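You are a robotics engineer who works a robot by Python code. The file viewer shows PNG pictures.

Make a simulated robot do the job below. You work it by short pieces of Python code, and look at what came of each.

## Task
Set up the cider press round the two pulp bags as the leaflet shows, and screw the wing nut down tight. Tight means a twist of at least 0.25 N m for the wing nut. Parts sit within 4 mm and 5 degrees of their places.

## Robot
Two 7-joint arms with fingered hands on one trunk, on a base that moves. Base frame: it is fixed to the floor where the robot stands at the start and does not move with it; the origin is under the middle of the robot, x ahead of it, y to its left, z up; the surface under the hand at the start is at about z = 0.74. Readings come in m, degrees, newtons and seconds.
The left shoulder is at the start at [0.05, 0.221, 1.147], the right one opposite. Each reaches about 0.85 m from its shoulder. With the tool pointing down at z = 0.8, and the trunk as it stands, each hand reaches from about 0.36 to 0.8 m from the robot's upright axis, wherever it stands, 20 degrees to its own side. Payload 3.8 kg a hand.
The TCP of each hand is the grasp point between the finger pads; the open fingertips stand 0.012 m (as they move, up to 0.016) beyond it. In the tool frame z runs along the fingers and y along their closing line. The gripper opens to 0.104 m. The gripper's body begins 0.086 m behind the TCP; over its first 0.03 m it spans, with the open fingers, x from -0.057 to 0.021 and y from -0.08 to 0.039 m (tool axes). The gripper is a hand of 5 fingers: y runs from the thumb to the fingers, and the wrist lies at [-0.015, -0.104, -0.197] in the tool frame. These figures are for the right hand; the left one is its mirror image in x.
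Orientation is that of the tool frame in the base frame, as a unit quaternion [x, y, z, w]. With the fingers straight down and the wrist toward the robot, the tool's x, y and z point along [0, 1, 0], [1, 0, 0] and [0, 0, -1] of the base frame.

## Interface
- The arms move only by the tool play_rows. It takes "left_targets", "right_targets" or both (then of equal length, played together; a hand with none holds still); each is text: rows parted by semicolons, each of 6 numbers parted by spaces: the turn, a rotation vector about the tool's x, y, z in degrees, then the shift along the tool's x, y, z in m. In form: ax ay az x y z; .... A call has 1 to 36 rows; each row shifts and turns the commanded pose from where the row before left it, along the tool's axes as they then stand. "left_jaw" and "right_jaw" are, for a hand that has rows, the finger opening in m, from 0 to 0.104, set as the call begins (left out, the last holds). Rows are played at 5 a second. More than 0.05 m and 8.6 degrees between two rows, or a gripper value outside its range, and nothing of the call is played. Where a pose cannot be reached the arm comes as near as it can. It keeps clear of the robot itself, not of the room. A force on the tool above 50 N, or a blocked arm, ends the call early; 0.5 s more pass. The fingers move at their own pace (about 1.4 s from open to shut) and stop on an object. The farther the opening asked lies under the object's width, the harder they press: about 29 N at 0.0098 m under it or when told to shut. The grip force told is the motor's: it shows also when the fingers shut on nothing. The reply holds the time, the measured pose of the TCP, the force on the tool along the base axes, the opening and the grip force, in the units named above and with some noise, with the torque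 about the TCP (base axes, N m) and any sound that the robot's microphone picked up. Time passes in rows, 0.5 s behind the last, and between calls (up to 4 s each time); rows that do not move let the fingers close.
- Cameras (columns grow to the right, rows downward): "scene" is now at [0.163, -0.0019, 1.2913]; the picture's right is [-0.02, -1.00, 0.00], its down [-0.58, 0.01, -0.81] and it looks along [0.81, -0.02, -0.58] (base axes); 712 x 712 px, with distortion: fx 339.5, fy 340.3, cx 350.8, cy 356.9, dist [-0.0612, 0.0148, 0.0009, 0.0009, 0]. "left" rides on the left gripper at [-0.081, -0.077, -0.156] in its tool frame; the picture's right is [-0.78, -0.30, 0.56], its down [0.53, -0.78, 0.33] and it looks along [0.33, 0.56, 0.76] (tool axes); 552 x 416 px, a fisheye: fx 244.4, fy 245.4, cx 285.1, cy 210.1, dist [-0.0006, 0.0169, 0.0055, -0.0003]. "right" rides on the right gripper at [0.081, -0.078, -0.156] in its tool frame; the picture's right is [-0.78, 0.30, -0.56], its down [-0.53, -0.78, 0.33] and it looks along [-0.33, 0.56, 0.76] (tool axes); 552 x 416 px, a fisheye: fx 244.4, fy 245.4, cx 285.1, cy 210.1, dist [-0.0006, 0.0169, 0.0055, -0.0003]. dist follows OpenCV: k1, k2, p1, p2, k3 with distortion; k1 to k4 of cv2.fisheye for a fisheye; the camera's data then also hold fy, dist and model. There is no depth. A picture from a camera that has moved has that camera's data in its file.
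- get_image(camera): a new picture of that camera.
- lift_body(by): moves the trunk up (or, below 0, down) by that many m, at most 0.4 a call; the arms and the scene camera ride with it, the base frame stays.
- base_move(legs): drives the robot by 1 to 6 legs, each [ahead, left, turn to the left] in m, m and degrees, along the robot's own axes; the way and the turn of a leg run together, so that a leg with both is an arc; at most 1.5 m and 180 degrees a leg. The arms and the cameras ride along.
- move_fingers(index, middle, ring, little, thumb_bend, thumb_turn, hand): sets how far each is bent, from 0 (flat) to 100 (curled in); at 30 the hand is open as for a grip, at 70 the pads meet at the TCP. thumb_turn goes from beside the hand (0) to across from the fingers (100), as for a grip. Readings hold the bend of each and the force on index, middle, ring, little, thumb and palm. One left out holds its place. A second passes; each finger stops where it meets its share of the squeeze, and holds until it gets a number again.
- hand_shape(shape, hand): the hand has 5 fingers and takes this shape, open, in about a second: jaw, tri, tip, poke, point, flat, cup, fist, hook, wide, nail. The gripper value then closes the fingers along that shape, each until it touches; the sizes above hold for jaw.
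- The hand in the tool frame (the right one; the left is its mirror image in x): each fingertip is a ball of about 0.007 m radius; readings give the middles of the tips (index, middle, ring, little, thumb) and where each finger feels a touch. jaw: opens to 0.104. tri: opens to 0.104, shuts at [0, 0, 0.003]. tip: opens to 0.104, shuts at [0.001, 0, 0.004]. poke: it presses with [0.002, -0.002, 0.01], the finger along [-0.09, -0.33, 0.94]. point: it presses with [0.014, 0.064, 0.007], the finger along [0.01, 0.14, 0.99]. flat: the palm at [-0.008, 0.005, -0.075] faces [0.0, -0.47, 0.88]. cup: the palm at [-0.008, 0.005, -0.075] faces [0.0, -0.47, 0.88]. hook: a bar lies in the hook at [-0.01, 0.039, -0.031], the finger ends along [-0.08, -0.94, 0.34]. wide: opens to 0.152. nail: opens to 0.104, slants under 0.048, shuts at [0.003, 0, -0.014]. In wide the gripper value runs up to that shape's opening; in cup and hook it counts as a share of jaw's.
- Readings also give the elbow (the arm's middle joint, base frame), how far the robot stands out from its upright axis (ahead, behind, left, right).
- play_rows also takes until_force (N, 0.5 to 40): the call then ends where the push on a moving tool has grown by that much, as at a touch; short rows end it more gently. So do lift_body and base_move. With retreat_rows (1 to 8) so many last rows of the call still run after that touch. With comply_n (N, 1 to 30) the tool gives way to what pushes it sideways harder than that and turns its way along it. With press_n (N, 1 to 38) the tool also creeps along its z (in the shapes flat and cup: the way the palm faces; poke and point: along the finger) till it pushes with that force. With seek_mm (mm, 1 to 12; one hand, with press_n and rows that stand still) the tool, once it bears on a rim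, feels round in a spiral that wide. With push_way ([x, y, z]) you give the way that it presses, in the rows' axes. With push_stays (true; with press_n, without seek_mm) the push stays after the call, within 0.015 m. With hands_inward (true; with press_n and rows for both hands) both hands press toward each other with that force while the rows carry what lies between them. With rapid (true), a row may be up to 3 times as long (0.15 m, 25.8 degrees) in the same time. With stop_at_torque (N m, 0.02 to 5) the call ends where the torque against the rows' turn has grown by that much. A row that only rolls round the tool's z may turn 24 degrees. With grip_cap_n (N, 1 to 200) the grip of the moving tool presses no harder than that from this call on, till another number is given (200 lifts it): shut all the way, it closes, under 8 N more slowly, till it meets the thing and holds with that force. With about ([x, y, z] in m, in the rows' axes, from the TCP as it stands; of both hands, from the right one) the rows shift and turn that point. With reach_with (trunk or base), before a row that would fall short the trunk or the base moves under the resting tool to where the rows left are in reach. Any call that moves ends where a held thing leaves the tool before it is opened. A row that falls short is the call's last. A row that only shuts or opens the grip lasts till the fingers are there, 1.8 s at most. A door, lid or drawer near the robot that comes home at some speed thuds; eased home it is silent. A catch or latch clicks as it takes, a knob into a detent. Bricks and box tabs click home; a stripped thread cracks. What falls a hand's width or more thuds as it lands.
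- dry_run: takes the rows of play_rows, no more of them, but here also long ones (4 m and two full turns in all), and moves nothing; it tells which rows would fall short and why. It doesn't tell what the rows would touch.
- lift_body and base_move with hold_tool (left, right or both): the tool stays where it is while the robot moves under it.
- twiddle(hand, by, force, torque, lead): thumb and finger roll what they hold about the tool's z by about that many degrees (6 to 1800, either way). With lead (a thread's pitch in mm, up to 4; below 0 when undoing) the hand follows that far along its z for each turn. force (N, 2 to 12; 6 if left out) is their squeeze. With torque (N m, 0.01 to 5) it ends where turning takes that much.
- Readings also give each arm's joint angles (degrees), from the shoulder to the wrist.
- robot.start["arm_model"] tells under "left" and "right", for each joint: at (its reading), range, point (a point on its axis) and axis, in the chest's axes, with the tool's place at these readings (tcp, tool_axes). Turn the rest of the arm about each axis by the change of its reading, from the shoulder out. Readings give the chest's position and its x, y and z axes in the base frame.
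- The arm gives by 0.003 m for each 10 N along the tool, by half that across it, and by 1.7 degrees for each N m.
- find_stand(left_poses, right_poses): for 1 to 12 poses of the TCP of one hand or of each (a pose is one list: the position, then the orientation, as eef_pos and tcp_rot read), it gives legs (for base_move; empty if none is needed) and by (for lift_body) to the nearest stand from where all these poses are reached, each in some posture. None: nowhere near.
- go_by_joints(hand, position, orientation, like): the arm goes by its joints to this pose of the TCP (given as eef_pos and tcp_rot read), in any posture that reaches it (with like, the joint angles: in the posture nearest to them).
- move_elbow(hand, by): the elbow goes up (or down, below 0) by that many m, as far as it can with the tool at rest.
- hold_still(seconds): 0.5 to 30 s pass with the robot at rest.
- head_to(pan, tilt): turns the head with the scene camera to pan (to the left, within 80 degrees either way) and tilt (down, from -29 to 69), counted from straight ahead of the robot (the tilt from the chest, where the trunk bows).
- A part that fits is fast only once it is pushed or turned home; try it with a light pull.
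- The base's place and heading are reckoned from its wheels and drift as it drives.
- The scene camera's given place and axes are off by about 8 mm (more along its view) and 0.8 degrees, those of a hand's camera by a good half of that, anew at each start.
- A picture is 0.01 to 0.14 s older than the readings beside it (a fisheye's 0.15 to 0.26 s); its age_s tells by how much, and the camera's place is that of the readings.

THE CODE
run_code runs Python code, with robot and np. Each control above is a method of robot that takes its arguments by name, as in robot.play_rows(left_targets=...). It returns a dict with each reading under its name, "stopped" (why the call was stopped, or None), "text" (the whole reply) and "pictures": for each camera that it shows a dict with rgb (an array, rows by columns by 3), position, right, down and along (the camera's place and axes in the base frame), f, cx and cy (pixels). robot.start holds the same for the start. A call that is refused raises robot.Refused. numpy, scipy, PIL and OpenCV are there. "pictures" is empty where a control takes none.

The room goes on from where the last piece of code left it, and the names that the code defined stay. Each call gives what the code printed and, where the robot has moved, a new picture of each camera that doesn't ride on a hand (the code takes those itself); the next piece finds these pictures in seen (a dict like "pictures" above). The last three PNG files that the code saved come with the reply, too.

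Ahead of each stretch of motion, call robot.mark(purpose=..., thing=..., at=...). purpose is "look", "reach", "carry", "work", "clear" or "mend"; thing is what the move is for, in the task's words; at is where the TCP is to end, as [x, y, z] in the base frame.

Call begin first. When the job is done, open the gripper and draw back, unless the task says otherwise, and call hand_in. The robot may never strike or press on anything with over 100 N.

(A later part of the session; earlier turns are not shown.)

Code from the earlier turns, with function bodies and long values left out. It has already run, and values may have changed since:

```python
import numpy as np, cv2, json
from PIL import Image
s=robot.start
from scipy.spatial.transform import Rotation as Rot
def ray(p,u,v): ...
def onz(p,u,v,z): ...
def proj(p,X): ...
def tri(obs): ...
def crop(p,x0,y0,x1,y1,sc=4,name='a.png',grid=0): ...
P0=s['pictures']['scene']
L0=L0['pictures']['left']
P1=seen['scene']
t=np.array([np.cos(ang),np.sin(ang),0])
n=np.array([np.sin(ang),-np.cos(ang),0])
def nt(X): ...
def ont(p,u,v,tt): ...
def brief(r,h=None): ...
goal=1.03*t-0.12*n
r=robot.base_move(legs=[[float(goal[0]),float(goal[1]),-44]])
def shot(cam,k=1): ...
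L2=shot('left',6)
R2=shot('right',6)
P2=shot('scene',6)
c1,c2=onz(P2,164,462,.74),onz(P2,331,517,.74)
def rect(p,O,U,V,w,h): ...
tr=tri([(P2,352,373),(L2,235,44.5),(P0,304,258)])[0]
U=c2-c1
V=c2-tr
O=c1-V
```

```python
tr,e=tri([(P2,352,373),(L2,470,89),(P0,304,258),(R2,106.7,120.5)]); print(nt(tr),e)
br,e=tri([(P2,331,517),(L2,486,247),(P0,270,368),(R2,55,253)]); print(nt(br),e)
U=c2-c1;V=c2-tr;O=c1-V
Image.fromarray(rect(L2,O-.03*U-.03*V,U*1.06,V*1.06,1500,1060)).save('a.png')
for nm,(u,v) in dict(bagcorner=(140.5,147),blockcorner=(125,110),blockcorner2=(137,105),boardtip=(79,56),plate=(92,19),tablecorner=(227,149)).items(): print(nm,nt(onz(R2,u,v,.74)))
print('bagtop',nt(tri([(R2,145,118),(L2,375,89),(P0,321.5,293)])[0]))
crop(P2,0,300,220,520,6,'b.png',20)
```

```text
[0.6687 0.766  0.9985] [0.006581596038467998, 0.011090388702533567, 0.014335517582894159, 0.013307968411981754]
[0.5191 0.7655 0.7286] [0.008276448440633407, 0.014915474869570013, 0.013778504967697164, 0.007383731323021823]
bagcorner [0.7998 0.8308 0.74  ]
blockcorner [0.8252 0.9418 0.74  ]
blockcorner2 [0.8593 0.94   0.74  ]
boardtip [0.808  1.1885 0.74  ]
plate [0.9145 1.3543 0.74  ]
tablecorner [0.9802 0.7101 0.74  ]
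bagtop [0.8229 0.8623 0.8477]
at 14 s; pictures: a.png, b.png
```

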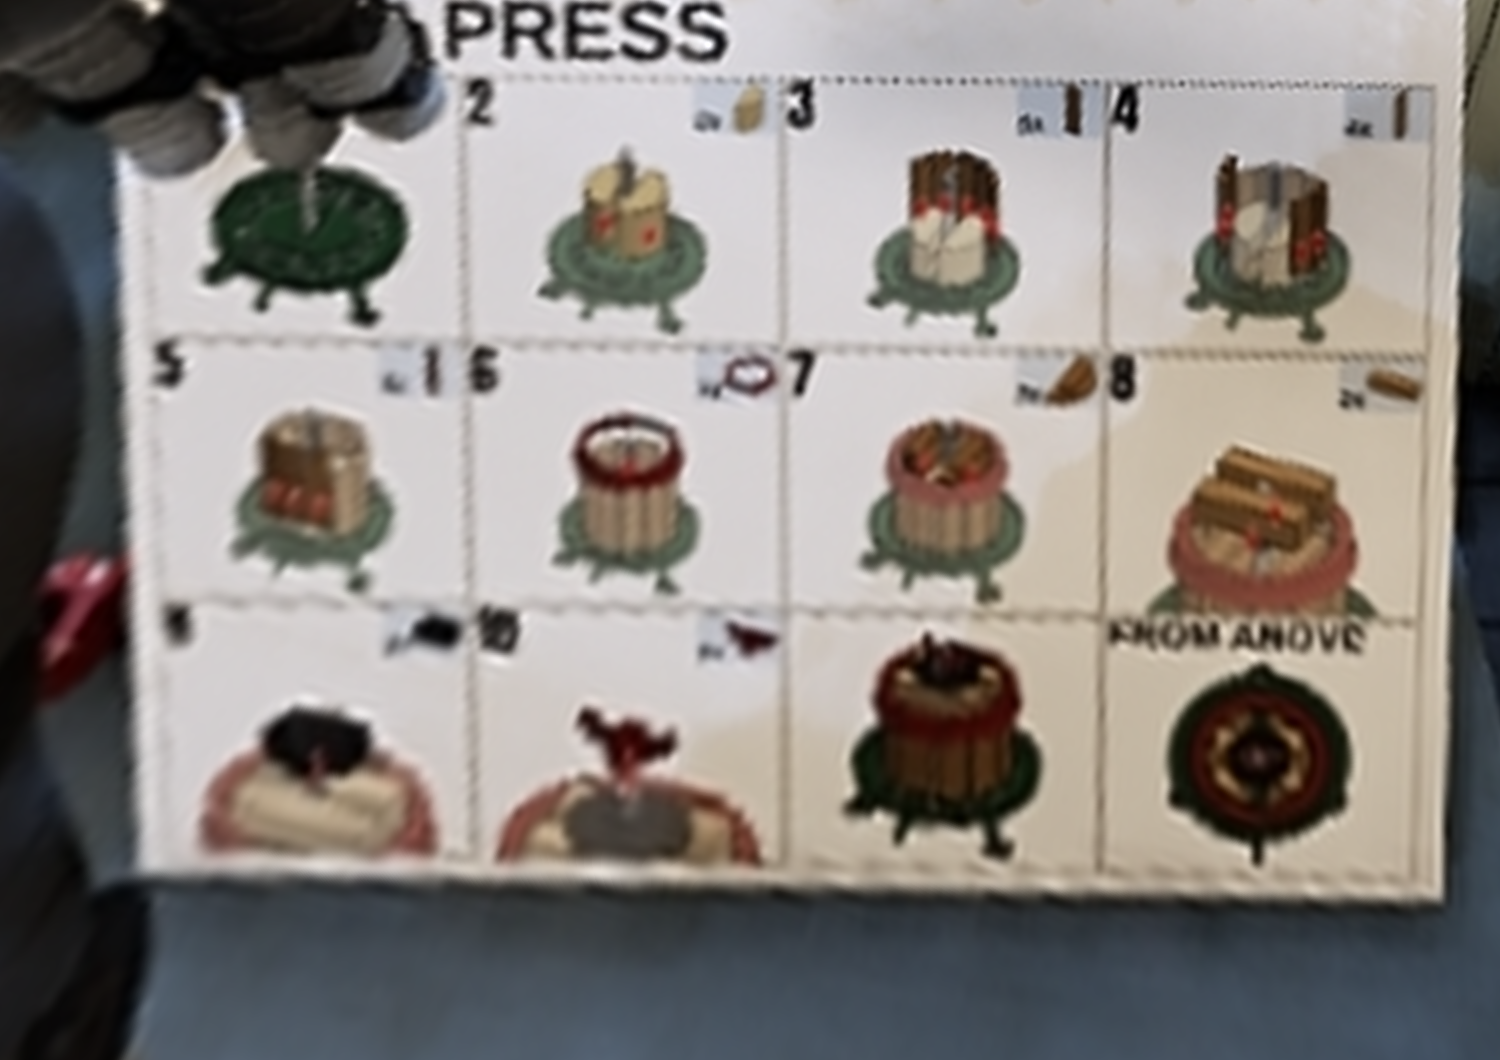

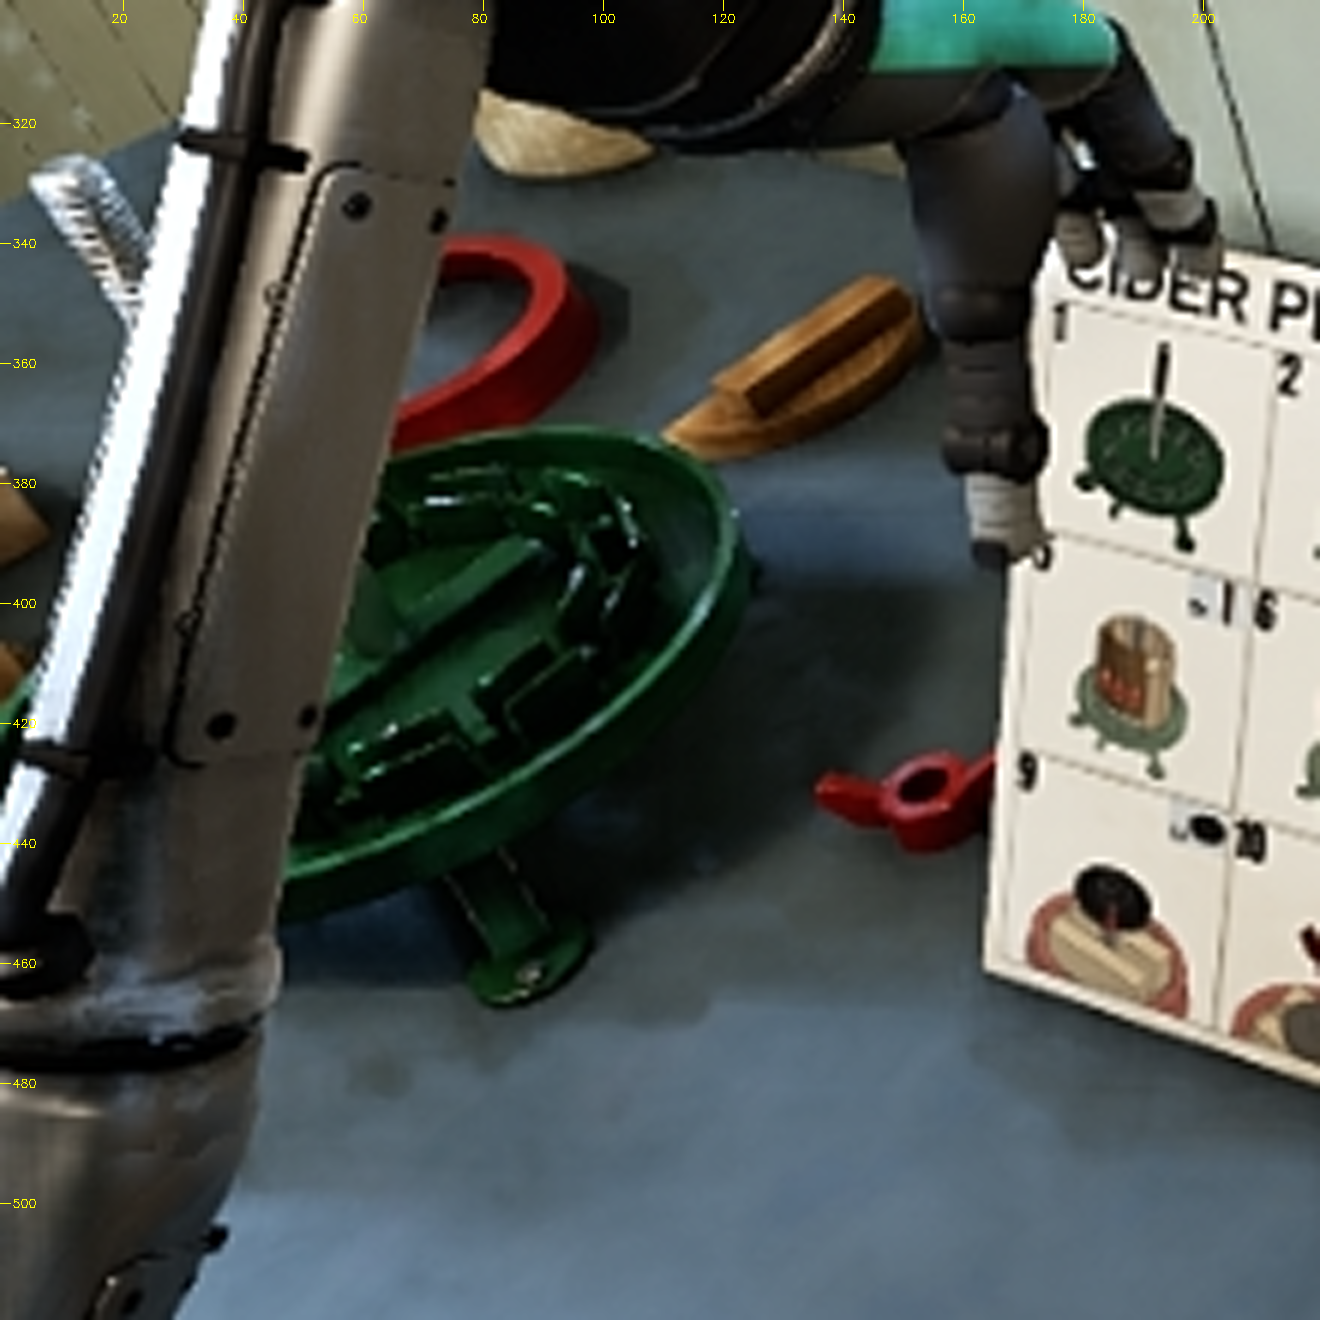

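```python
crop(P0,60,195,240,315,8,'a.png',10)
crop(P1,515,180,712,300,7,'b.png',10)
crop(L2,150,240,300,360,8,'c.png',10)
print('spindle top',nt(tri([(P0,137,209.5),(P1,624,192),(P2,12,328)])[0]),tri([(P0,137,209.5),(P1,624,192),(P2,12,328)])[1])
for z in (0.83,0.84,0.85):
    print(z,[nt(onz(R2,u,v,z))[:2] for u,v in [(145,118),(184,87),(190,97),(188,110),(178,120),(160,123)]])
    print('  ',[nt(onz(P0,u,v,z))[:2] for u,v in [(321.5,293),(343,279)]],nt(onz(L2,375,88,z))[:2])
print([nt(onz(R2,u,v,.74))[:2] for u,v in [(140.5,147),(155,150.5),(168,147),(179,138)]])
print([nt(onz(P0,u,v,.74))[:2] for u,v in [(322.5,321),(335,320.5),(347,314)]])
```

```text
spindle top [0.5189 1.4863 1.0481] [0.010132608887569406, 0.003807305060565292, 0.00831942274791621]
0.83 [array([0.8057, 0.838 ]), array([0.9323, 0.8716]), array([0.926 , 0.8394]), array([0.898 , 0.8104]), array([0.862, 0.799]), array([0.8249, 0.8117])]
   [array([0.7875, 0.86  ]), array([0.9167, 0.8893])] [0.9392 0.8726]
0.84 [array([0.8002, 0.8318]), array([0.9236, 0.8645]), array([0.9175, 0.8331]), array([0.8903, 0.8048]), array([0.8551, 0.7937]), array([0.8189, 0.8062])]
   [array([0.773 , 0.8438]), array([0.8994, 0.8724])] [0.9278 0.873 ]
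0.85 [array([0.7948, 0.8256]), array([0.915 , 0.8574]), array([0.909 , 0.8268]), array([0.8825, 0.7993]), array([0.8483, 0.7885]), array([0.813 , 0.8006])]
   [array([0.7585, 0.8276]), array([0.8821, 0.8556])] [0.9164 0.8733]
[array([0.7998, 0.8308]), array([0.8226, 0.8044]), array([0.854, 0.795]), array([0.8924, 0.8008])]
[array([0.7722, 0.8448]), array([0.8027, 0.8171]), array([0.8624, 0.8191])]
at 14 s; pictures: a.png, b.png, c.png
```

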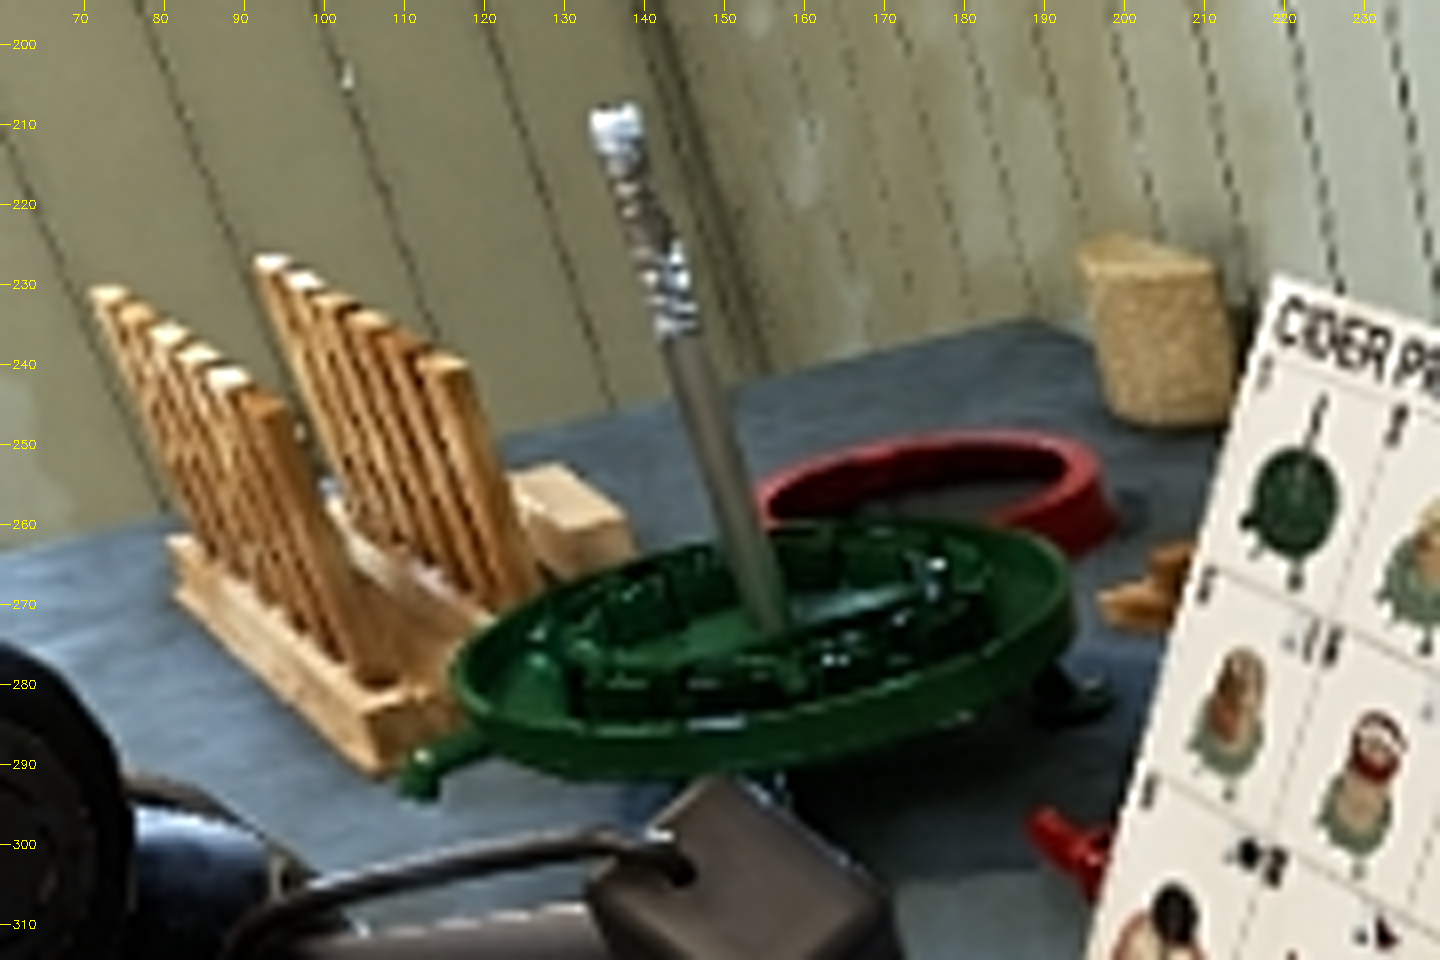

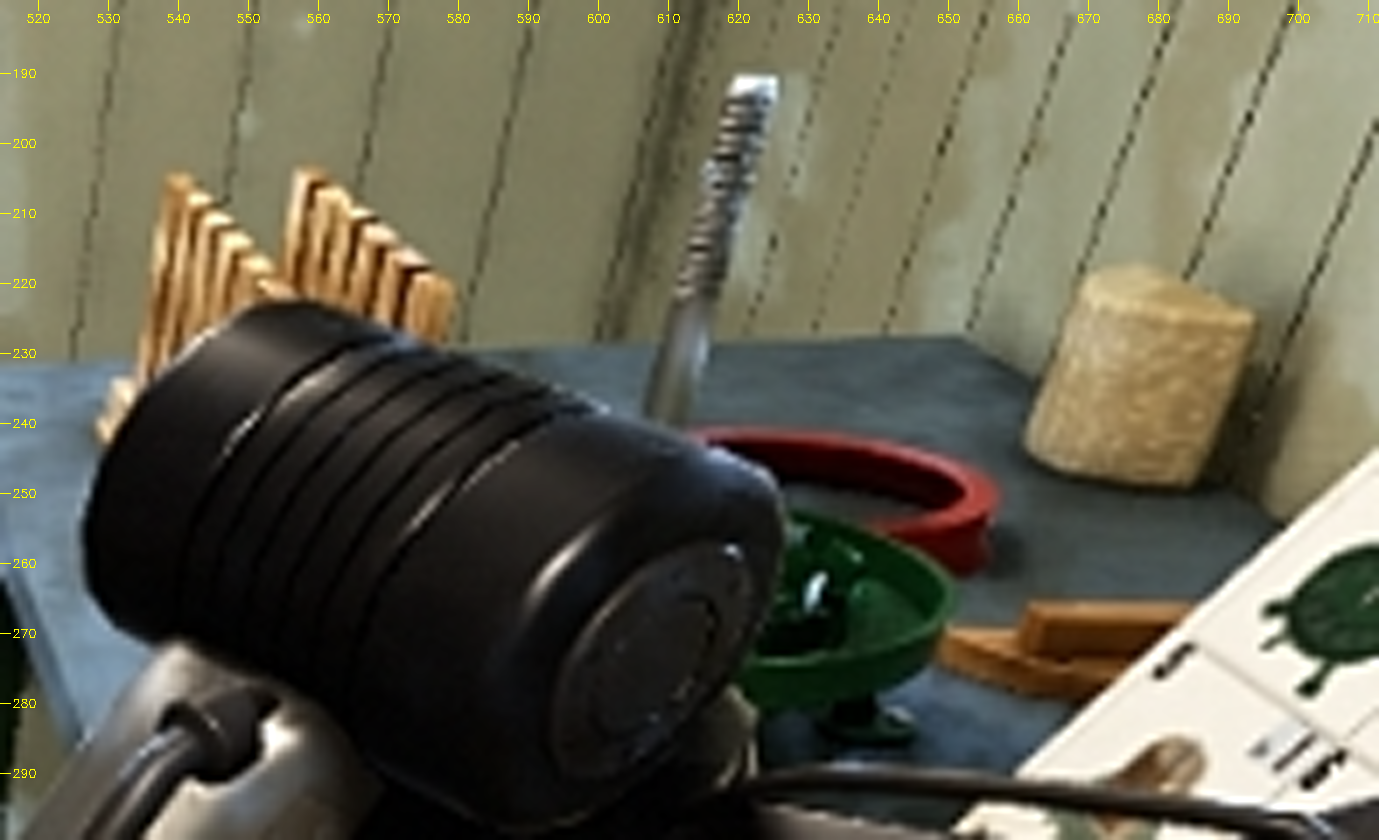

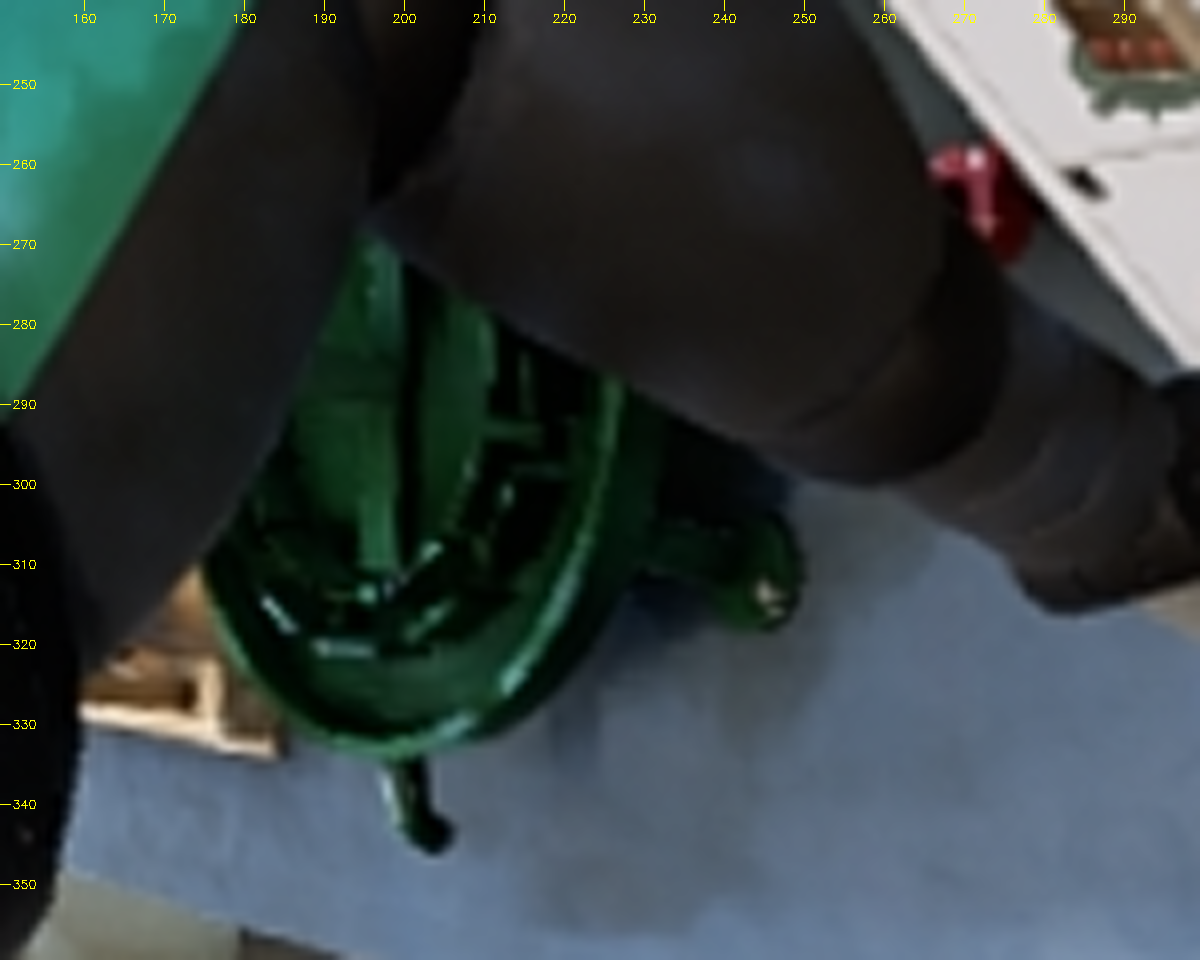

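```python
AM=s['arm_model']
def fk(h,q,chest=None):
    m=AM[h]; R=np.eye(3); p=np.zeros(3); pts=[];axs=[]
    for i in range(7):
        a=np.array(m['axis'][i]);a=a/np.linalg.norm(a); c=np.array(m['point'][i])
        pts.append(R@c+p); axs.append(R@a)
        Ri=Rot.from_rotvec(a*np.radians(q[i]-m['at'][i])).as_matrix()
        p=R@(c-Ri@c)+p; R=R@Ri
    T=R@np.array(m['tcp'])+p; RT=R@np.array(m['tool_axes']).T
    pts=np.array(pts);axs=np.array(axs)
    if chest is not None:
        cp,cR=chest; return cR@T+cp,cR@RT,pts@cR.T+cp,axs@cR.T
    return T,RT,pts,axs
def chest_of(r): return np.array(r['chest position']),np.array(r['chest axes']).T
for h in ('left','right'):
    T,RT,pts,_=fk(h,r[h+'_joint angles'],chest_of(r)); print(T,r[h+'_eef_pos'],Rot.from_matrix(RT).as_quat(),pts[3],r[h+'_elbow']); print([nt(x) for x in pts[[1,3,5]]])
def W(nn,tt,z=0.): return nn*n+tt*t+np.array([0,0,z])
def frame(y,z):
    z=np.array(z,float);z/=np.linalg.norm(z);y=np.array(y,float);y=y-z*(y@z);y/=np.linalg.norm(y)
    return np.stack([np.cross(y,z),y,z],1)
def pose7(p,R): return [float(x) for x in p]+[float(x) for x in Rot.from_matrix(R).as_quat()]
d=W(np.cos(.26),np.sin(.26)); m=W(-np.sin(.26),np.cos(.26)); dn=np.array([0,0,-1.])
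for nm,hand,R_ in [('R thumb flat','right',frame(-m,dn+.4*d)),('L thumb arc','left',frame(m,dn+.4*d))]:
    o=robot.find_stand(**{hand+'_poses':[pose7(W(.848,.818,.825),R_)]}); print(nm,{k:v for k,v in o.items() if k not in('pictures',)})
Image.fromarray(np.hstack([L0['rgb'][250:,352:],L2['rgb'][250:,352:],R2['rgb'][250:,:200]])).resize((1800,498),Image.LANCZOS).save('a.png')
```

```text
[1.0522 0.3547 1.0941] [1.0536, 0.3542, 1.0943] [ 0.8513  0.5246 -0.0008 -0.0003] [0.7867 0.5735 1.0652] [0.7883, 0.5727, 1.0653]
[array([0.0264, 0.8065, 1.2724]), array([0.1675, 0.9591, 1.0652]), array([0.4066, 0.9697, 1.2915])]
[ 0.8665 -0.0908  1.0703] [0.868, -0.091, 1.0698] [ 0.8511  0.5251 -0.0005 -0.0006] [ 0.5099 -0.0008  1.0695] [0.5133, -0.0026, 1.068]
[array([0.1576, 0.3842, 1.2724]), array([0.3673, 0.3536, 1.0695]), array([0.5915, 0.4913, 1.2677])]
R thumb flat {'stopped': None, 'text': 'legs: [[0.15, 0.45, 0.0]]\nby: -0.3', 'legs': [[0.15, 0.45, 0.0]], 'by': -0.3}
L thumb arc {'stopped': None, 'text': 'legs: [[-0.075, -0.075, 0.0], [0.0, 0.0, -60.0]]\nby: -0.3', 'legs': [[-0.075, -0.075, 0.0], [0.0, 0.0, -60.0]], 'by': -0.3}
at 14 s; pictures: scene, a.png
```

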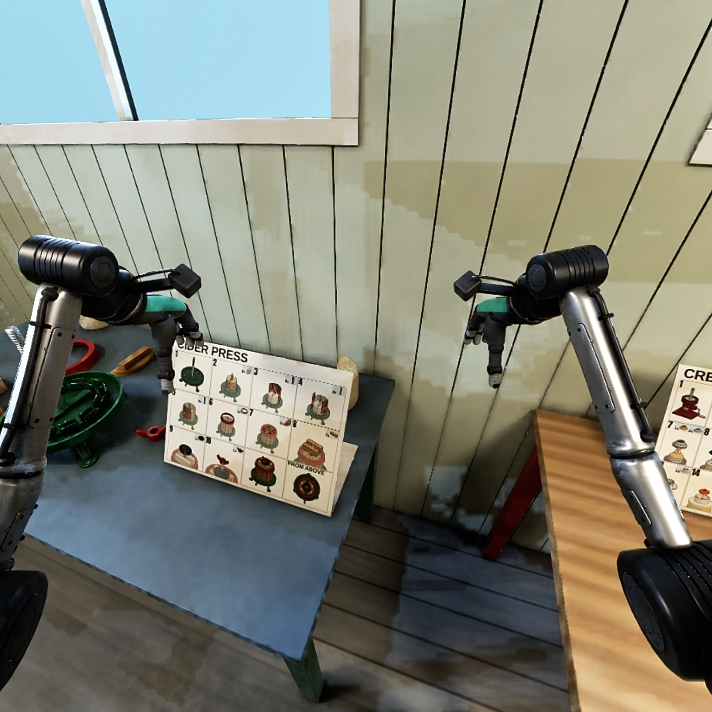

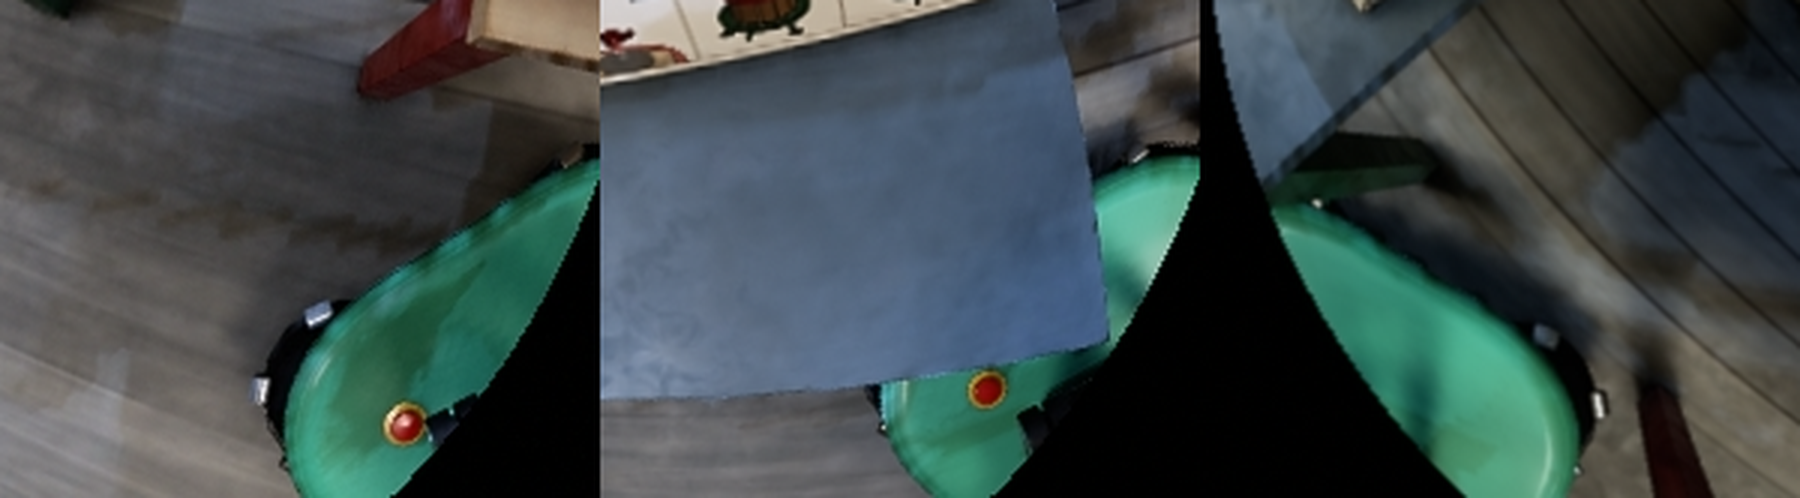

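```python
def base_pose(r):
    x,y,h=r['robot x, y, heading']; return np.array([x,y,0.]),h
def apply_legs(r,legs):
    p,h=base_pose(r); p=p.copy()
    for a,l,tu in legs:
        N=50
        for i in range(N):
            hh=np.radians(h+tu*(i+.5)/N); p+=np.array([a*np.cos(hh)-l*np.sin(hh),a*np.sin(hh)+l*np.cos(hh),0])/N
        h+=tu
    return p,h
print(nt(apply_legs(s,[[goal[0]*27/44,goal[1]*27/44,-27]])[0]),nt(base_pose(r)[0]))
import time
for tt in (1.0,1.4):
  for nn in (.8,.87,.94,1.0,1.1):
    for zz in (.78,):
        t0=time.time();o=robot.find_stand(right_poses=[pose7(W(nn,tt,zz),frame(n,dn))])
        if o.get('legs') is None: print(tt,nn,o['text']);continue
        p,h=apply_legs(r,o['legs']); print(tt,nn,nt(p)[:2],h+44,o['by'],round(time.time()-t0,1))
for z in (.2,.25,.3):
    print(z,[onz(L0,u,v,z)[:2] for u,v in [(447,395),(450,370),(465,350),(490,333),(520,318),(545,305),(487,392)]])
```

```text
[0.0764 0.6248 0.    ] [0.0703 0.5872 0.    ]
1.0 0.8 [0.0822 1.0614] 17.0 -0.2 1.1
1.0 0.87 [0.0822 1.0614] 17.0 -0.3 0.9
1.0 0.94 [0.0822 1.0614] 32.0 -0.3 0.9
1.0 1.0 [0.0822 1.0614] 32.0 -0.3 0.9
1.0 1.1 legs: None
by: None
1.4 0.8 [0.0881 1.2985] 17.0 -0.3 1.1
1.4 0.87 [0.0881 1.2985] 32.0 -0.3 0.8
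1.4 0.94 [0.11   1.2268] 77.0 -0.3 0.9
1.4 1.0 [0.11   1.2268] 77.0 -0.3 0.9
1.4 1.1 legs: None
by: None
0.2 [array([0.1196, 0.2595]), array([0.2013, 0.2176]), array([0.2421, 0.144 ]), array([0.2508, 0.043 ]), array([ 0.238 , -0.0723]), array([ 0.2241, -0.1719]), array([0.0663, 0.131 ])]
0.25 [array([0.1378, 0.2546]), array([0.2151, 0.215 ]), array([0.2538, 0.1454]), array([0.262 , 0.0498]), array([ 0.2499, -0.0593]), array([ 0.2367, -0.1536]), array([0.0874, 0.133 ])]
0.3 [array([0.1561, 0.2497]), array([0.2289, 0.2124]), array([0.2654, 0.1467]), array([0.2731, 0.0565]), array([ 0.2617, -0.0464]), array([ 0.2493, -0.1353]), array([0.1085, 0.1351])]
at 14 s; pictures: scene
```

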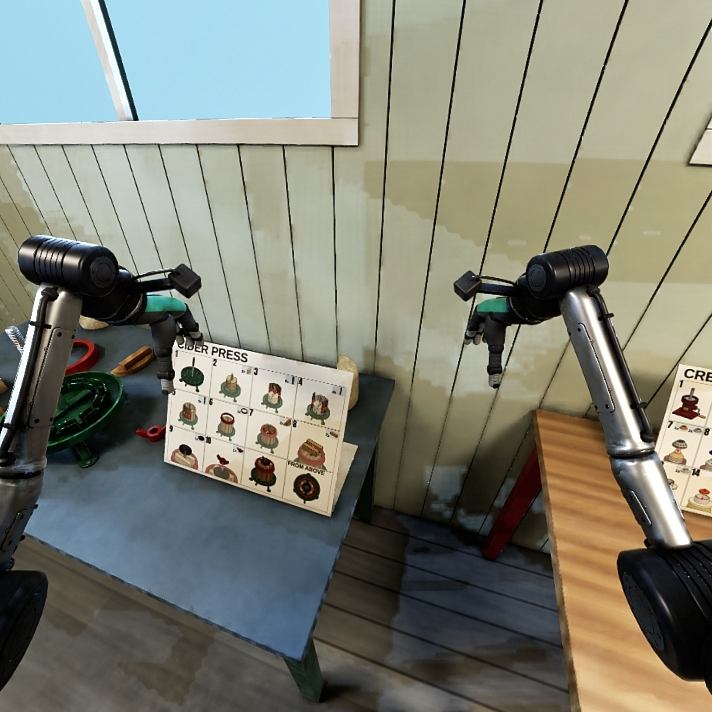

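```python
def lin(a,b,k): return [a+(b-a)*u for u in np.linspace(0,1,k)]
def hand_spheres(h,op=0.104):
    sx=1 if h=='right' else -1
    S=[]
    w=np.array([-0.015,-0.104,-0.197]); a7=np.array([0,0.6,0.8])
    S+=[(w+a7*u,0.04) for u in (0.03,0.06,0.085)]
    for x in (0.003,-0.018,-0.038):
        S+=[(np.array([x,-0.03,-0.108]),0.022),(np.array([x,0.0,-0.093]),0.02),(np.array([x,0.025,-0.078]),0.018)]
    g=op/2+0.007
    for x,zt in ((0.006,0.003),(-0.011,0.004),(-0.028,0),(-0.043,-0.015)):
        S+=[(np.array([x,g,zt]),0.008),(np.array([x,0.5*g+0.028,zt-0.022]),0.01),(np.array([x,0.25*g+0.037,zt*.5-0.045]),0.011)]
    S+=[(np.array([0,-g,0.002]),0.008),(np.array([0,-0.7*g-0.013,-0.025]),0.011),(np.array([0,-0.45*g-0.02,-0.05]),0.015),(np.array([0,-0.15*g-0.03,-0.08]),0.02)]
    S+=[(np.array([0.085,-0.082,-0.163]),0.025),(np.array([0.05,-0.08,-0.155]),0.015)]
    return np.array([c*[sx,1,1] for c,_ in S]),np.array([x for _,x in S])
def arm_spheres(h,q,chest,op=0.104):
    T,RT,pts,axs=fk(h,q,chest)
    C=lin(pts[1],pts[3],6);Rr=[0.055]*6
    C+=lin(pts[3],pts[5],10)[1:];Rr+=[.05,.04,.035,.032,.032,.032,.032,.032,.038]
    C+=[pts[5]+axs[5]*u for u in (-.035,.035)];Rr+=[.038,.038]
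    hc,hr=hand_spheres(h,op)
    return np.vstack([np.array(C),hc@RT.T+T]),np.concatenate([Rr,hr]),T,RT
def overlay(p,C,Rr,im=None,col=(255,0,255)):
    im=p['rgb'].copy() if im is None else im
    uv=proj(p,C); dd=np.linalg.norm(C-p['position'],axis=1)
    for (u,v),d_,r_,c in zip(uv,dd,Rr,C):
        if (c-p['position'])@p['along']>0.05 and abs(u)<2000 and abs(v)<2000: cv2.circle(im,(int(u*16),int(v*16)),int(16*p['f']*r_/((c-p['position'])@p['along'] if len(p['dist'])==5 else d_)),col,1,cv2.LINE_AA,4)
    return im
im=None
for h in ('left','right'):
    C,Rr,_,_=arm_spheres(h,r[h+'_joint angles'],chest_of(r)); im=overlay(P2,C,Rr,im)
crop(im,0,220,712,620,2,'a.png')
C,Rr,_,_=arm_spheres('right',r['right_joint angles'],chest_of(r))
crop(overlay(R2,C[17:-2],Rr[17:-2]),200,100,552,416,3,'b.png')
```

```text
at 14 s; pictures: a.png, b.png
```

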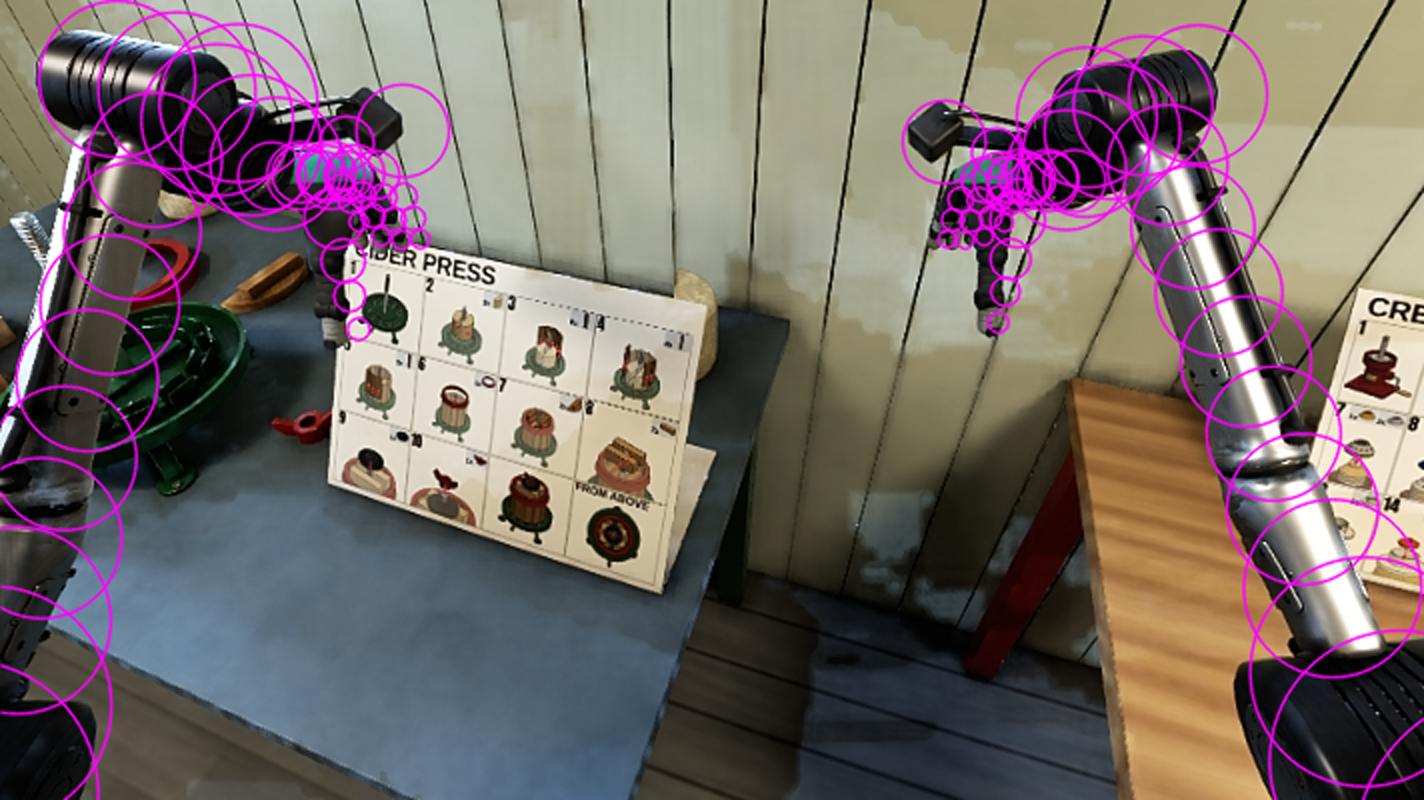

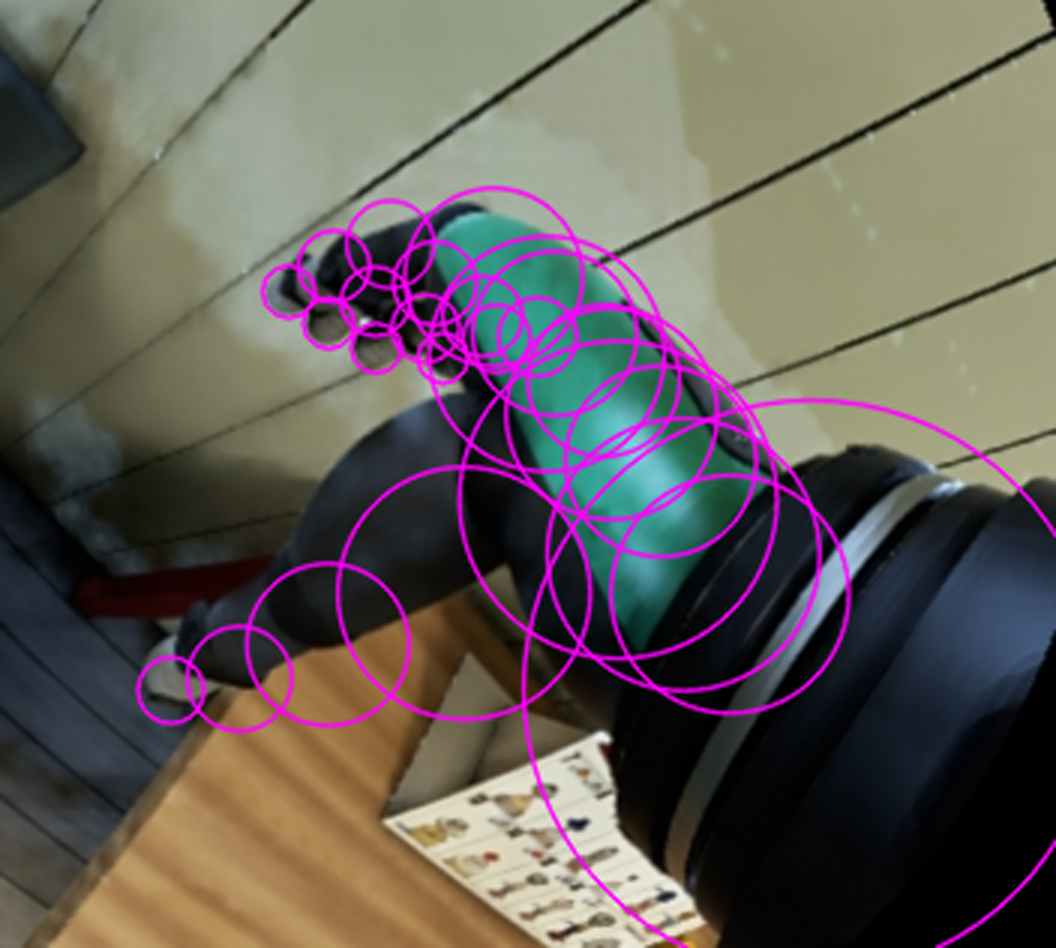

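```python
from scipy.optimize import least_squares
TR={'dz':[-0.225,0,0.12,0.231],'x':[0.065,0.0109,-0.0165,-0.025],'z':[0.925,1.1521,1.2736,1.385],'pitch':[19.5,8.1,2.0,0.0]}
def chest_model(bn,bt,hd,dz):
    x=np.interp(dz,TR['dz'],TR['x']);z=np.interp(dz,TR['dz'],TR['z']);pi=np.interp(dz,TR['dz'],TR['pitch'])
    Rz=Rot.from_euler('z',hd-44,degrees=True).as_matrix()
    return W(bn,bt)+Rz@np.array([x,0,z]),Rz@Rot.from_euler('y',pi,degrees=True).as_matrix()
NT=np.stack([n,t,[0,0,1]])
LEAF=dict(n0=.505,n1=.66,z0=.74,z1=1.005,t0=.762,t1=1.195)
def d_leaf(C):
    X=C@NT.T; L=LEAF
    a=np.array([L['n0'],L['z0']]);b=np.array([L['n1'],L['z1']])
    def seg(a,b):
        P=X[:,[0,2]]; u=np.clip((P-a)@(b-a)/((b-a)@(b-a)),0,1); return np.linalg.norm(P-a-u[:,None]*(b-a),axis=1)
    dt=np.maximum(0,np.maximum(L['t0']-X[:,1],X[:,1]-L['t1']))
    return np.hypot(seg(a,b),dt)
def clear(C,Rr):
    X=C@NT.T
    ontab=np.hypot(np.maximum(0,.26-X[:,0]),np.maximum(0,X[:,2]-.74))
    sp=np.hypot(np.hypot(X[:,0]-.515,X[:,1]-1.487),np.maximum(0,X[:,2]-1.05))-.012
    return d_leaf(C)-Rr, 0.985-X[:,0]-Rr, ontab-Rr, sp-Rr
def base_clear(bn,bt,hd):
    out=[]
    for ln,lt in ((.305,.765),(.30,.255),(.305,2.13)):
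        c,s_=np.cos(np.radians(hd)),np.sin(np.radians(hd)); dx=(ln-bn)*c+(lt-bt)*s_; dy=-(ln-bn)*s_+(lt-bt)*c
        out.append(np.hypot(max(abs(dx)-.13,0),max(abs(dy)-.13,0))-.14-.035)
    return np.array(out)
RNG=np.array(AM['right']['range'])
def plan(h,posefun,x0,gb,op=.08,want=.05,seed=0,tries=6,bnmax=.11,fix=None):
    rng=np.random.default_rng(seed);res=[]
    lo=np.r_[RNG[:,0]+6,-.2,.3,-80,-.2,[g[0] for g in gb]];hi=np.r_[RNG[:,1]-6,bnmax,2.1,90,.22,[g[1] for g in gb]]
    lo[3]=22
    def f(x):
        ch=chest_model(*x[7:11]);C,Rr,T,RT=arm_spheres(h,x[:7],ch,op);p,R_=posefun(*x[11:])
        cl=clear(C,Rr)
        return np.r_[(T-p)*100,Rot.from_matrix(RT@R_.T).as_rotvec()*30,np.maximum(0,want-cl[0])*10,np.maximum(0,.03-cl[1])*10,np.maximum(0,.03-cl[2][:17])*10,np.maximum(0,.04-cl[3])*10,np.maximum(0,.03-base_clear(*x[7:10]))*30,x[9]*.0005,x[11:]*.002,(x[:7]-[50,30,0,70,0,-50,0])*.0002]
    for k in range(tries):
        xi=np.clip(np.r_[np.array([60,40,0,50,0,-50,0])+rng.normal(0,30,7),np.array(x0)+rng.normal(0,1,4)*[.0,.1,20,.05],[np.mean(g) for g in gb]],lo+1e-3,hi-1e-3)
        o=least_squares(f,xi,bounds=(lo,hi),x_scale=np.r_[[30]*7,.1,.1,30,.1,[20]*len(gb)],max_nfev=60)
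        x=o.x;C,Rr,T,RT=arm_spheres(h,x[:7],chest_model(*x[7:11]),op)
        res.append((o.cost,x,[round(float(c.min()),3) for c in clear(C,Rr)],np.linalg.norm(T-posefun(*x[11:])[0])))
    res.sort(key=lambda a:a[0])
    for c,x,cl,e in res[:3]: print(round(c,4),'q',x[:7].round(),'base',x[7:11].round(3),'g',x[11:].round(1),cl,round(e,4))
    return res
bagc=W(.862,.848)  # middle of the flat face
def gp(y,off):
    def f(a):
        return bagc-m*.025+d*off+[0,0,.825],frame(y,dn*np.cos(np.radians(a))-np.sign(off)*d*np.sin(np.radians(a)))
    return f
t0=time.time()
print('R thumb flat');plan('right',gp(-m,-.022),[.1,1.15,20,.1],[(0,45)],tries=4)
print('L thumb arc');plan('left',gp(m,-.022),[.1,.5,-20,.0],[(0,45)],tries=4)
print('R thumb arc');plan('right',gp(m,.022),[.1,.55,40,-.1],[(0,45)],tries=4)
print(time.time()-t0)
```

```text
R thumb flat
0.0005 q [ 43.  40. -29.  22.  14. -68. 101.] base [ 0.11   1.074 39.546  0.173] g [0.] [0.05, 0.052, 0.073, 0.542] 0.0
0.0005 q [ 32.  40.  10.  22. -11. -64.  92.] base [ 0.109  1.112 44.956  0.189] g [0.] [0.05, 0.052, 0.073, 0.504] 0.0
0.0006 q [ 41.  28.  42.  22. -51. -64.  92.] base [ 0.11   1.043 44.33   0.192] g [0.] [0.049, 0.052, 0.073, 0.521] 0.0
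L thumb arc
0.0006 q [ 69.  33.  35.  39. -52. -95.  90.] base [  0.058   0.493 -36.141  -0.056] g [7.2] [0.055, 0.03, 0.072, 0.666] 0.0
0.0006 q [  77.   27.   44.   65.  -68. -105.   68.] base [  0.08    0.516 -39.034  -0.169] g [7.2] [0.093, 0.03, 0.071, 0.666] 0.0
0.0006 q [ 57.  49.  -3.  23.  -6. -88. 108.] base [  0.062   0.492 -41.595   0.027] g [7.2] [0.05, 0.03, 0.072, 0.666] 0.0
R thumb arc
1.3058 q [ 113.   28.   67.   22.  -34. -101.  -87.] base [ 0.11   0.537 60.216 -0.2  ] g [0.] [0.061, 0.014, 0.073, 0.683] 0.0049
1.3167 q [ 104.   36.   18.   22.   22. -102.  -77.] base [ 0.11   0.537 60.2   -0.2  ] g [0.] [0.079, 0.008, 0.072, 0.683] 0.005
1.32 q [ 103.   39.    2.   22.   38. -100.  -74.] base [ 0.11   0.537 60.189 -0.2  ] g [0.] [0.086, 0.007, 0.073, 0.683] 0.0049
8.470630884170532
at 14 s; pictures: none, as the robot has not moved
```

```python
for z in (.77,.775,.78): print(z,[nt(onz(R2,u,v,z))[:2] for u,v in [(125.5,98),(138,94.5),(119.5,62),(107,65)]])
print('cleat',[nt(onz(R2,u,v,.775))[:2] for u,v in [(89.5,46.5),(92,51),(124,38),(127.5,40.5)]])
print('board',[nt(onz(R2,u,v,.752))[:2] for u,v in [(78.5,53),(92,58.5),(112,58),(124,50)]])
print('plate',[nt(onz(R2,u,v,.748))[:2] for u,v in [(77.5,19),(107,18),(92,24),(95,10)]])
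def gblock(sg):
    def f(a,b):
        R_=frame(sg*n,dn)
        return W(.842,1.0,.762),Rot.from_rotvec(n*np.radians(a)).as_matrix()@Rot.from_rotvec(t*np.radians(b)).as_matrix()@R_
    return f
print('R thumb near');plan('right',gblock(1),[.1,1.3,20,.1],[(-40,40),(-12,12)],tries=6,op=.06)
print('R thumb far');plan('right',gblock(-1),[.1,1.3,20,.1],[(-40,40),(-12,12)],tries=4,op=.06)
print('L thumb near');plan('left',gblock(1),[.1,.5,-20,0],[(-50,50),(-12,12)],tries=4,op=.06)
print('L thumb near, from front');plan('left',gblock(1),[.1,1.2,-50,0.1],[(-50,50),(-12,12)],tries=4,op=.06)
```

```text
0.77 [array([0.8301, 0.9518]), array([0.8622, 0.9465]), array([0.8783, 1.0759]), array([0.8439, 1.0806])]
0.775 [array([0.8275, 0.9479]), array([0.8592, 0.9426]), array([0.8752, 1.0706]), array([0.8411, 1.0752])]
0.78 [array([0.8248, 0.9439]), array([0.8562, 0.9387]), array([0.872 , 1.0652]), array([0.8383, 1.0698])]
cleat [array([0.832 , 1.1699]), array([0.8303, 1.148 ]), array([0.9354, 1.1643]), array([0.939 , 1.1487])]
board [array([0.8063, 1.1869]), array([0.8295, 1.1454]), array([0.8789, 1.1206]), array([0.9257, 1.1385])]
plate [array([0.8678, 1.362 ]), array([0.9558, 1.328 ]), array([0.898 , 1.3132]), array([0.9397, 1.393 ])]
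R thumb near
0.0161 q [ 12.  59. -56.  32.  76. -24.  45.] base [ 0.108  1.093 65.112  0.22 ] g [-5.8 12. ] [0.035, 0.076, 0.003, 0.439] 0.0003
0.0662 q [ 18.  47. -23.  22.  51. -31.  28.] base [ 0.107  1.1   59.367  0.22 ] g [-5.5 12. ] [0.023, 0.076, 0.003, 0.44] 0.0005
0.0666 q [ 17.  47. -25.  22.  51. -32.  31.] base [ 0.104  1.096 60.878  0.22 ] g [-7.1 12. ] [0.023, 0.076, 0.003, 0.437] 0.0005
R thumb far
0.002 q [  25.   88.  -63.   43.  127.  -85. -166.] base [ 0.11   1.099 69.428  0.011] g [ -4.7 -12. ] [0.05, 0.036, 0.002, 0.398] 0.0
0.004 q [ 100.   49.   98.   48. -129.  -87.  150.] base [ 0.11   1.354 56.636 -0.151] g [-31.5 -12. ] [0.05, 0.028, -0.007, 0.111] 0.0
0.0042 q [  81.   59.   92.   35. -108.  -92.  149.] base [ 0.11   1.412 56.788 -0.149] g [-34. -12.] [0.05, 0.028, -0.008, 0.09] 0.0
L thumb near
0.4802 q [ 51.  21.  84.  22. -26. -27. -21.] base [  0.04    0.975 -45.937   0.131] g [-12.7  -1.4] [-0.014, 0.087, 0.009, 0.368] 0.0
0.4828 q [ 41.  85. -65.  60.  31. -30.  46.] base [  0.068   0.52  -33.678  -0.025] g [37.  -6.9] [-0.014, 0.089, 0.009, 0.535] 0.0
0.4835 q [ 17.  79. -44.  42.  31. -31.  48.] base [ -0.029   0.651 -52.705  -0.003] g [40.3 -8.6] [-0.014, 0.09, 0.008, 0.539] 0.0
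L thumb near, from front
0.0442 q [ 15.  49. -26.  24.  48. -36.  49.] base [  0.104   1.077 -75.754   0.22 ] g [ 5.6 12. ] [0.028, 0.076, 0.003, 0.352] 0.0003
0.1048 q [ 24.  31.  47.  22. -16. -39.  29.] base [  0.11    1.088 -72.682   0.22 ] g [ 4.5 12. ] [0.017, 0.076, 0.003, 0.356] 0.0005
0.4801 q [ 47.  24.  84.  23. -26. -28. -18.] base [  0.036   0.979 -51.18    0.142] g [-9.8 -0.7] [-0.014, 0.086, 0.009, 0.379] 0.0
at 14 s; pictures: none, as the robot has not moved
```

```python
def gp2(y,off):
    def f(a,b,c):
        R_=frame(y,dn*np.cos(np.radians(a))-np.sign(off)*d*np.sin(np.radians(a)))
        return bagc-m*.025+d*off+[0,0,.825],Rot.from_euler('z',c,degrees=True).as_matrix()@Rot.from_rotvec(d*np.radians(b)).as_matrix()@R_
    return f
print('R thumb flat');plan('right',gp2(-m,-.022),[.1,1.15,40,.15],[(20,30),(-10,10),(-12,-3)],tries=6)
print('L thumb arc');plan('left',gp2(m,-.025),[.07,.52,-20,.0],[(20,30),(-10,10),(-5,0)],tries=6)
```

```text
R thumb flat
0.003 q [  63.   20.  128.   52. -112.  -26.   84.] base [ 0.11   1.051 48.861  0.205] g [ 20.  10. -12.] [0.046, 0.091, 0.059, 0.442] 0.0
0.0125 q [  1.  54.   3.  22.  36. -38. 105.] base [ 0.105  1.203 52.233  0.22 ] g [20.  10.  -8.6] [0.037, 0.094, 0.06, 0.47] 0.0002
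0.016 q [ 14.  49.   0.  22.  20. -51. 123.] base [ 0.054  1.021 60.278  0.22 ] g [ 20.   10.  -11.3] [0.036, 0.092, 0.06, 0.558] 0.0004
L thumb arc
0.0012 q [ 67.  25.  26.  46. -47. -87.  96.] base [  0.038   0.477 -27.695  -0.065] g [20.  -0.2 -2.8] [0.05, 0.075, 0.067, 0.662] 0.0
0.0012 q [  70.   27.   32.   69.  -51. -101.   78.] base [  0.053   0.49  -32.761  -0.171] g [20.   0.1 -2.8] [0.07, 0.075, 0.042, 0.662] 0.0
0.0012 q [ 68.  12.  37.  56. -61. -87.  91.] base [  0.055   0.515 -26.386  -0.071] g [20.1 -0.6 -3.3] [0.054, 0.076, 0.067, 0.662] 0.0
at 14 s; pictures: none, as the robot has not moved
```

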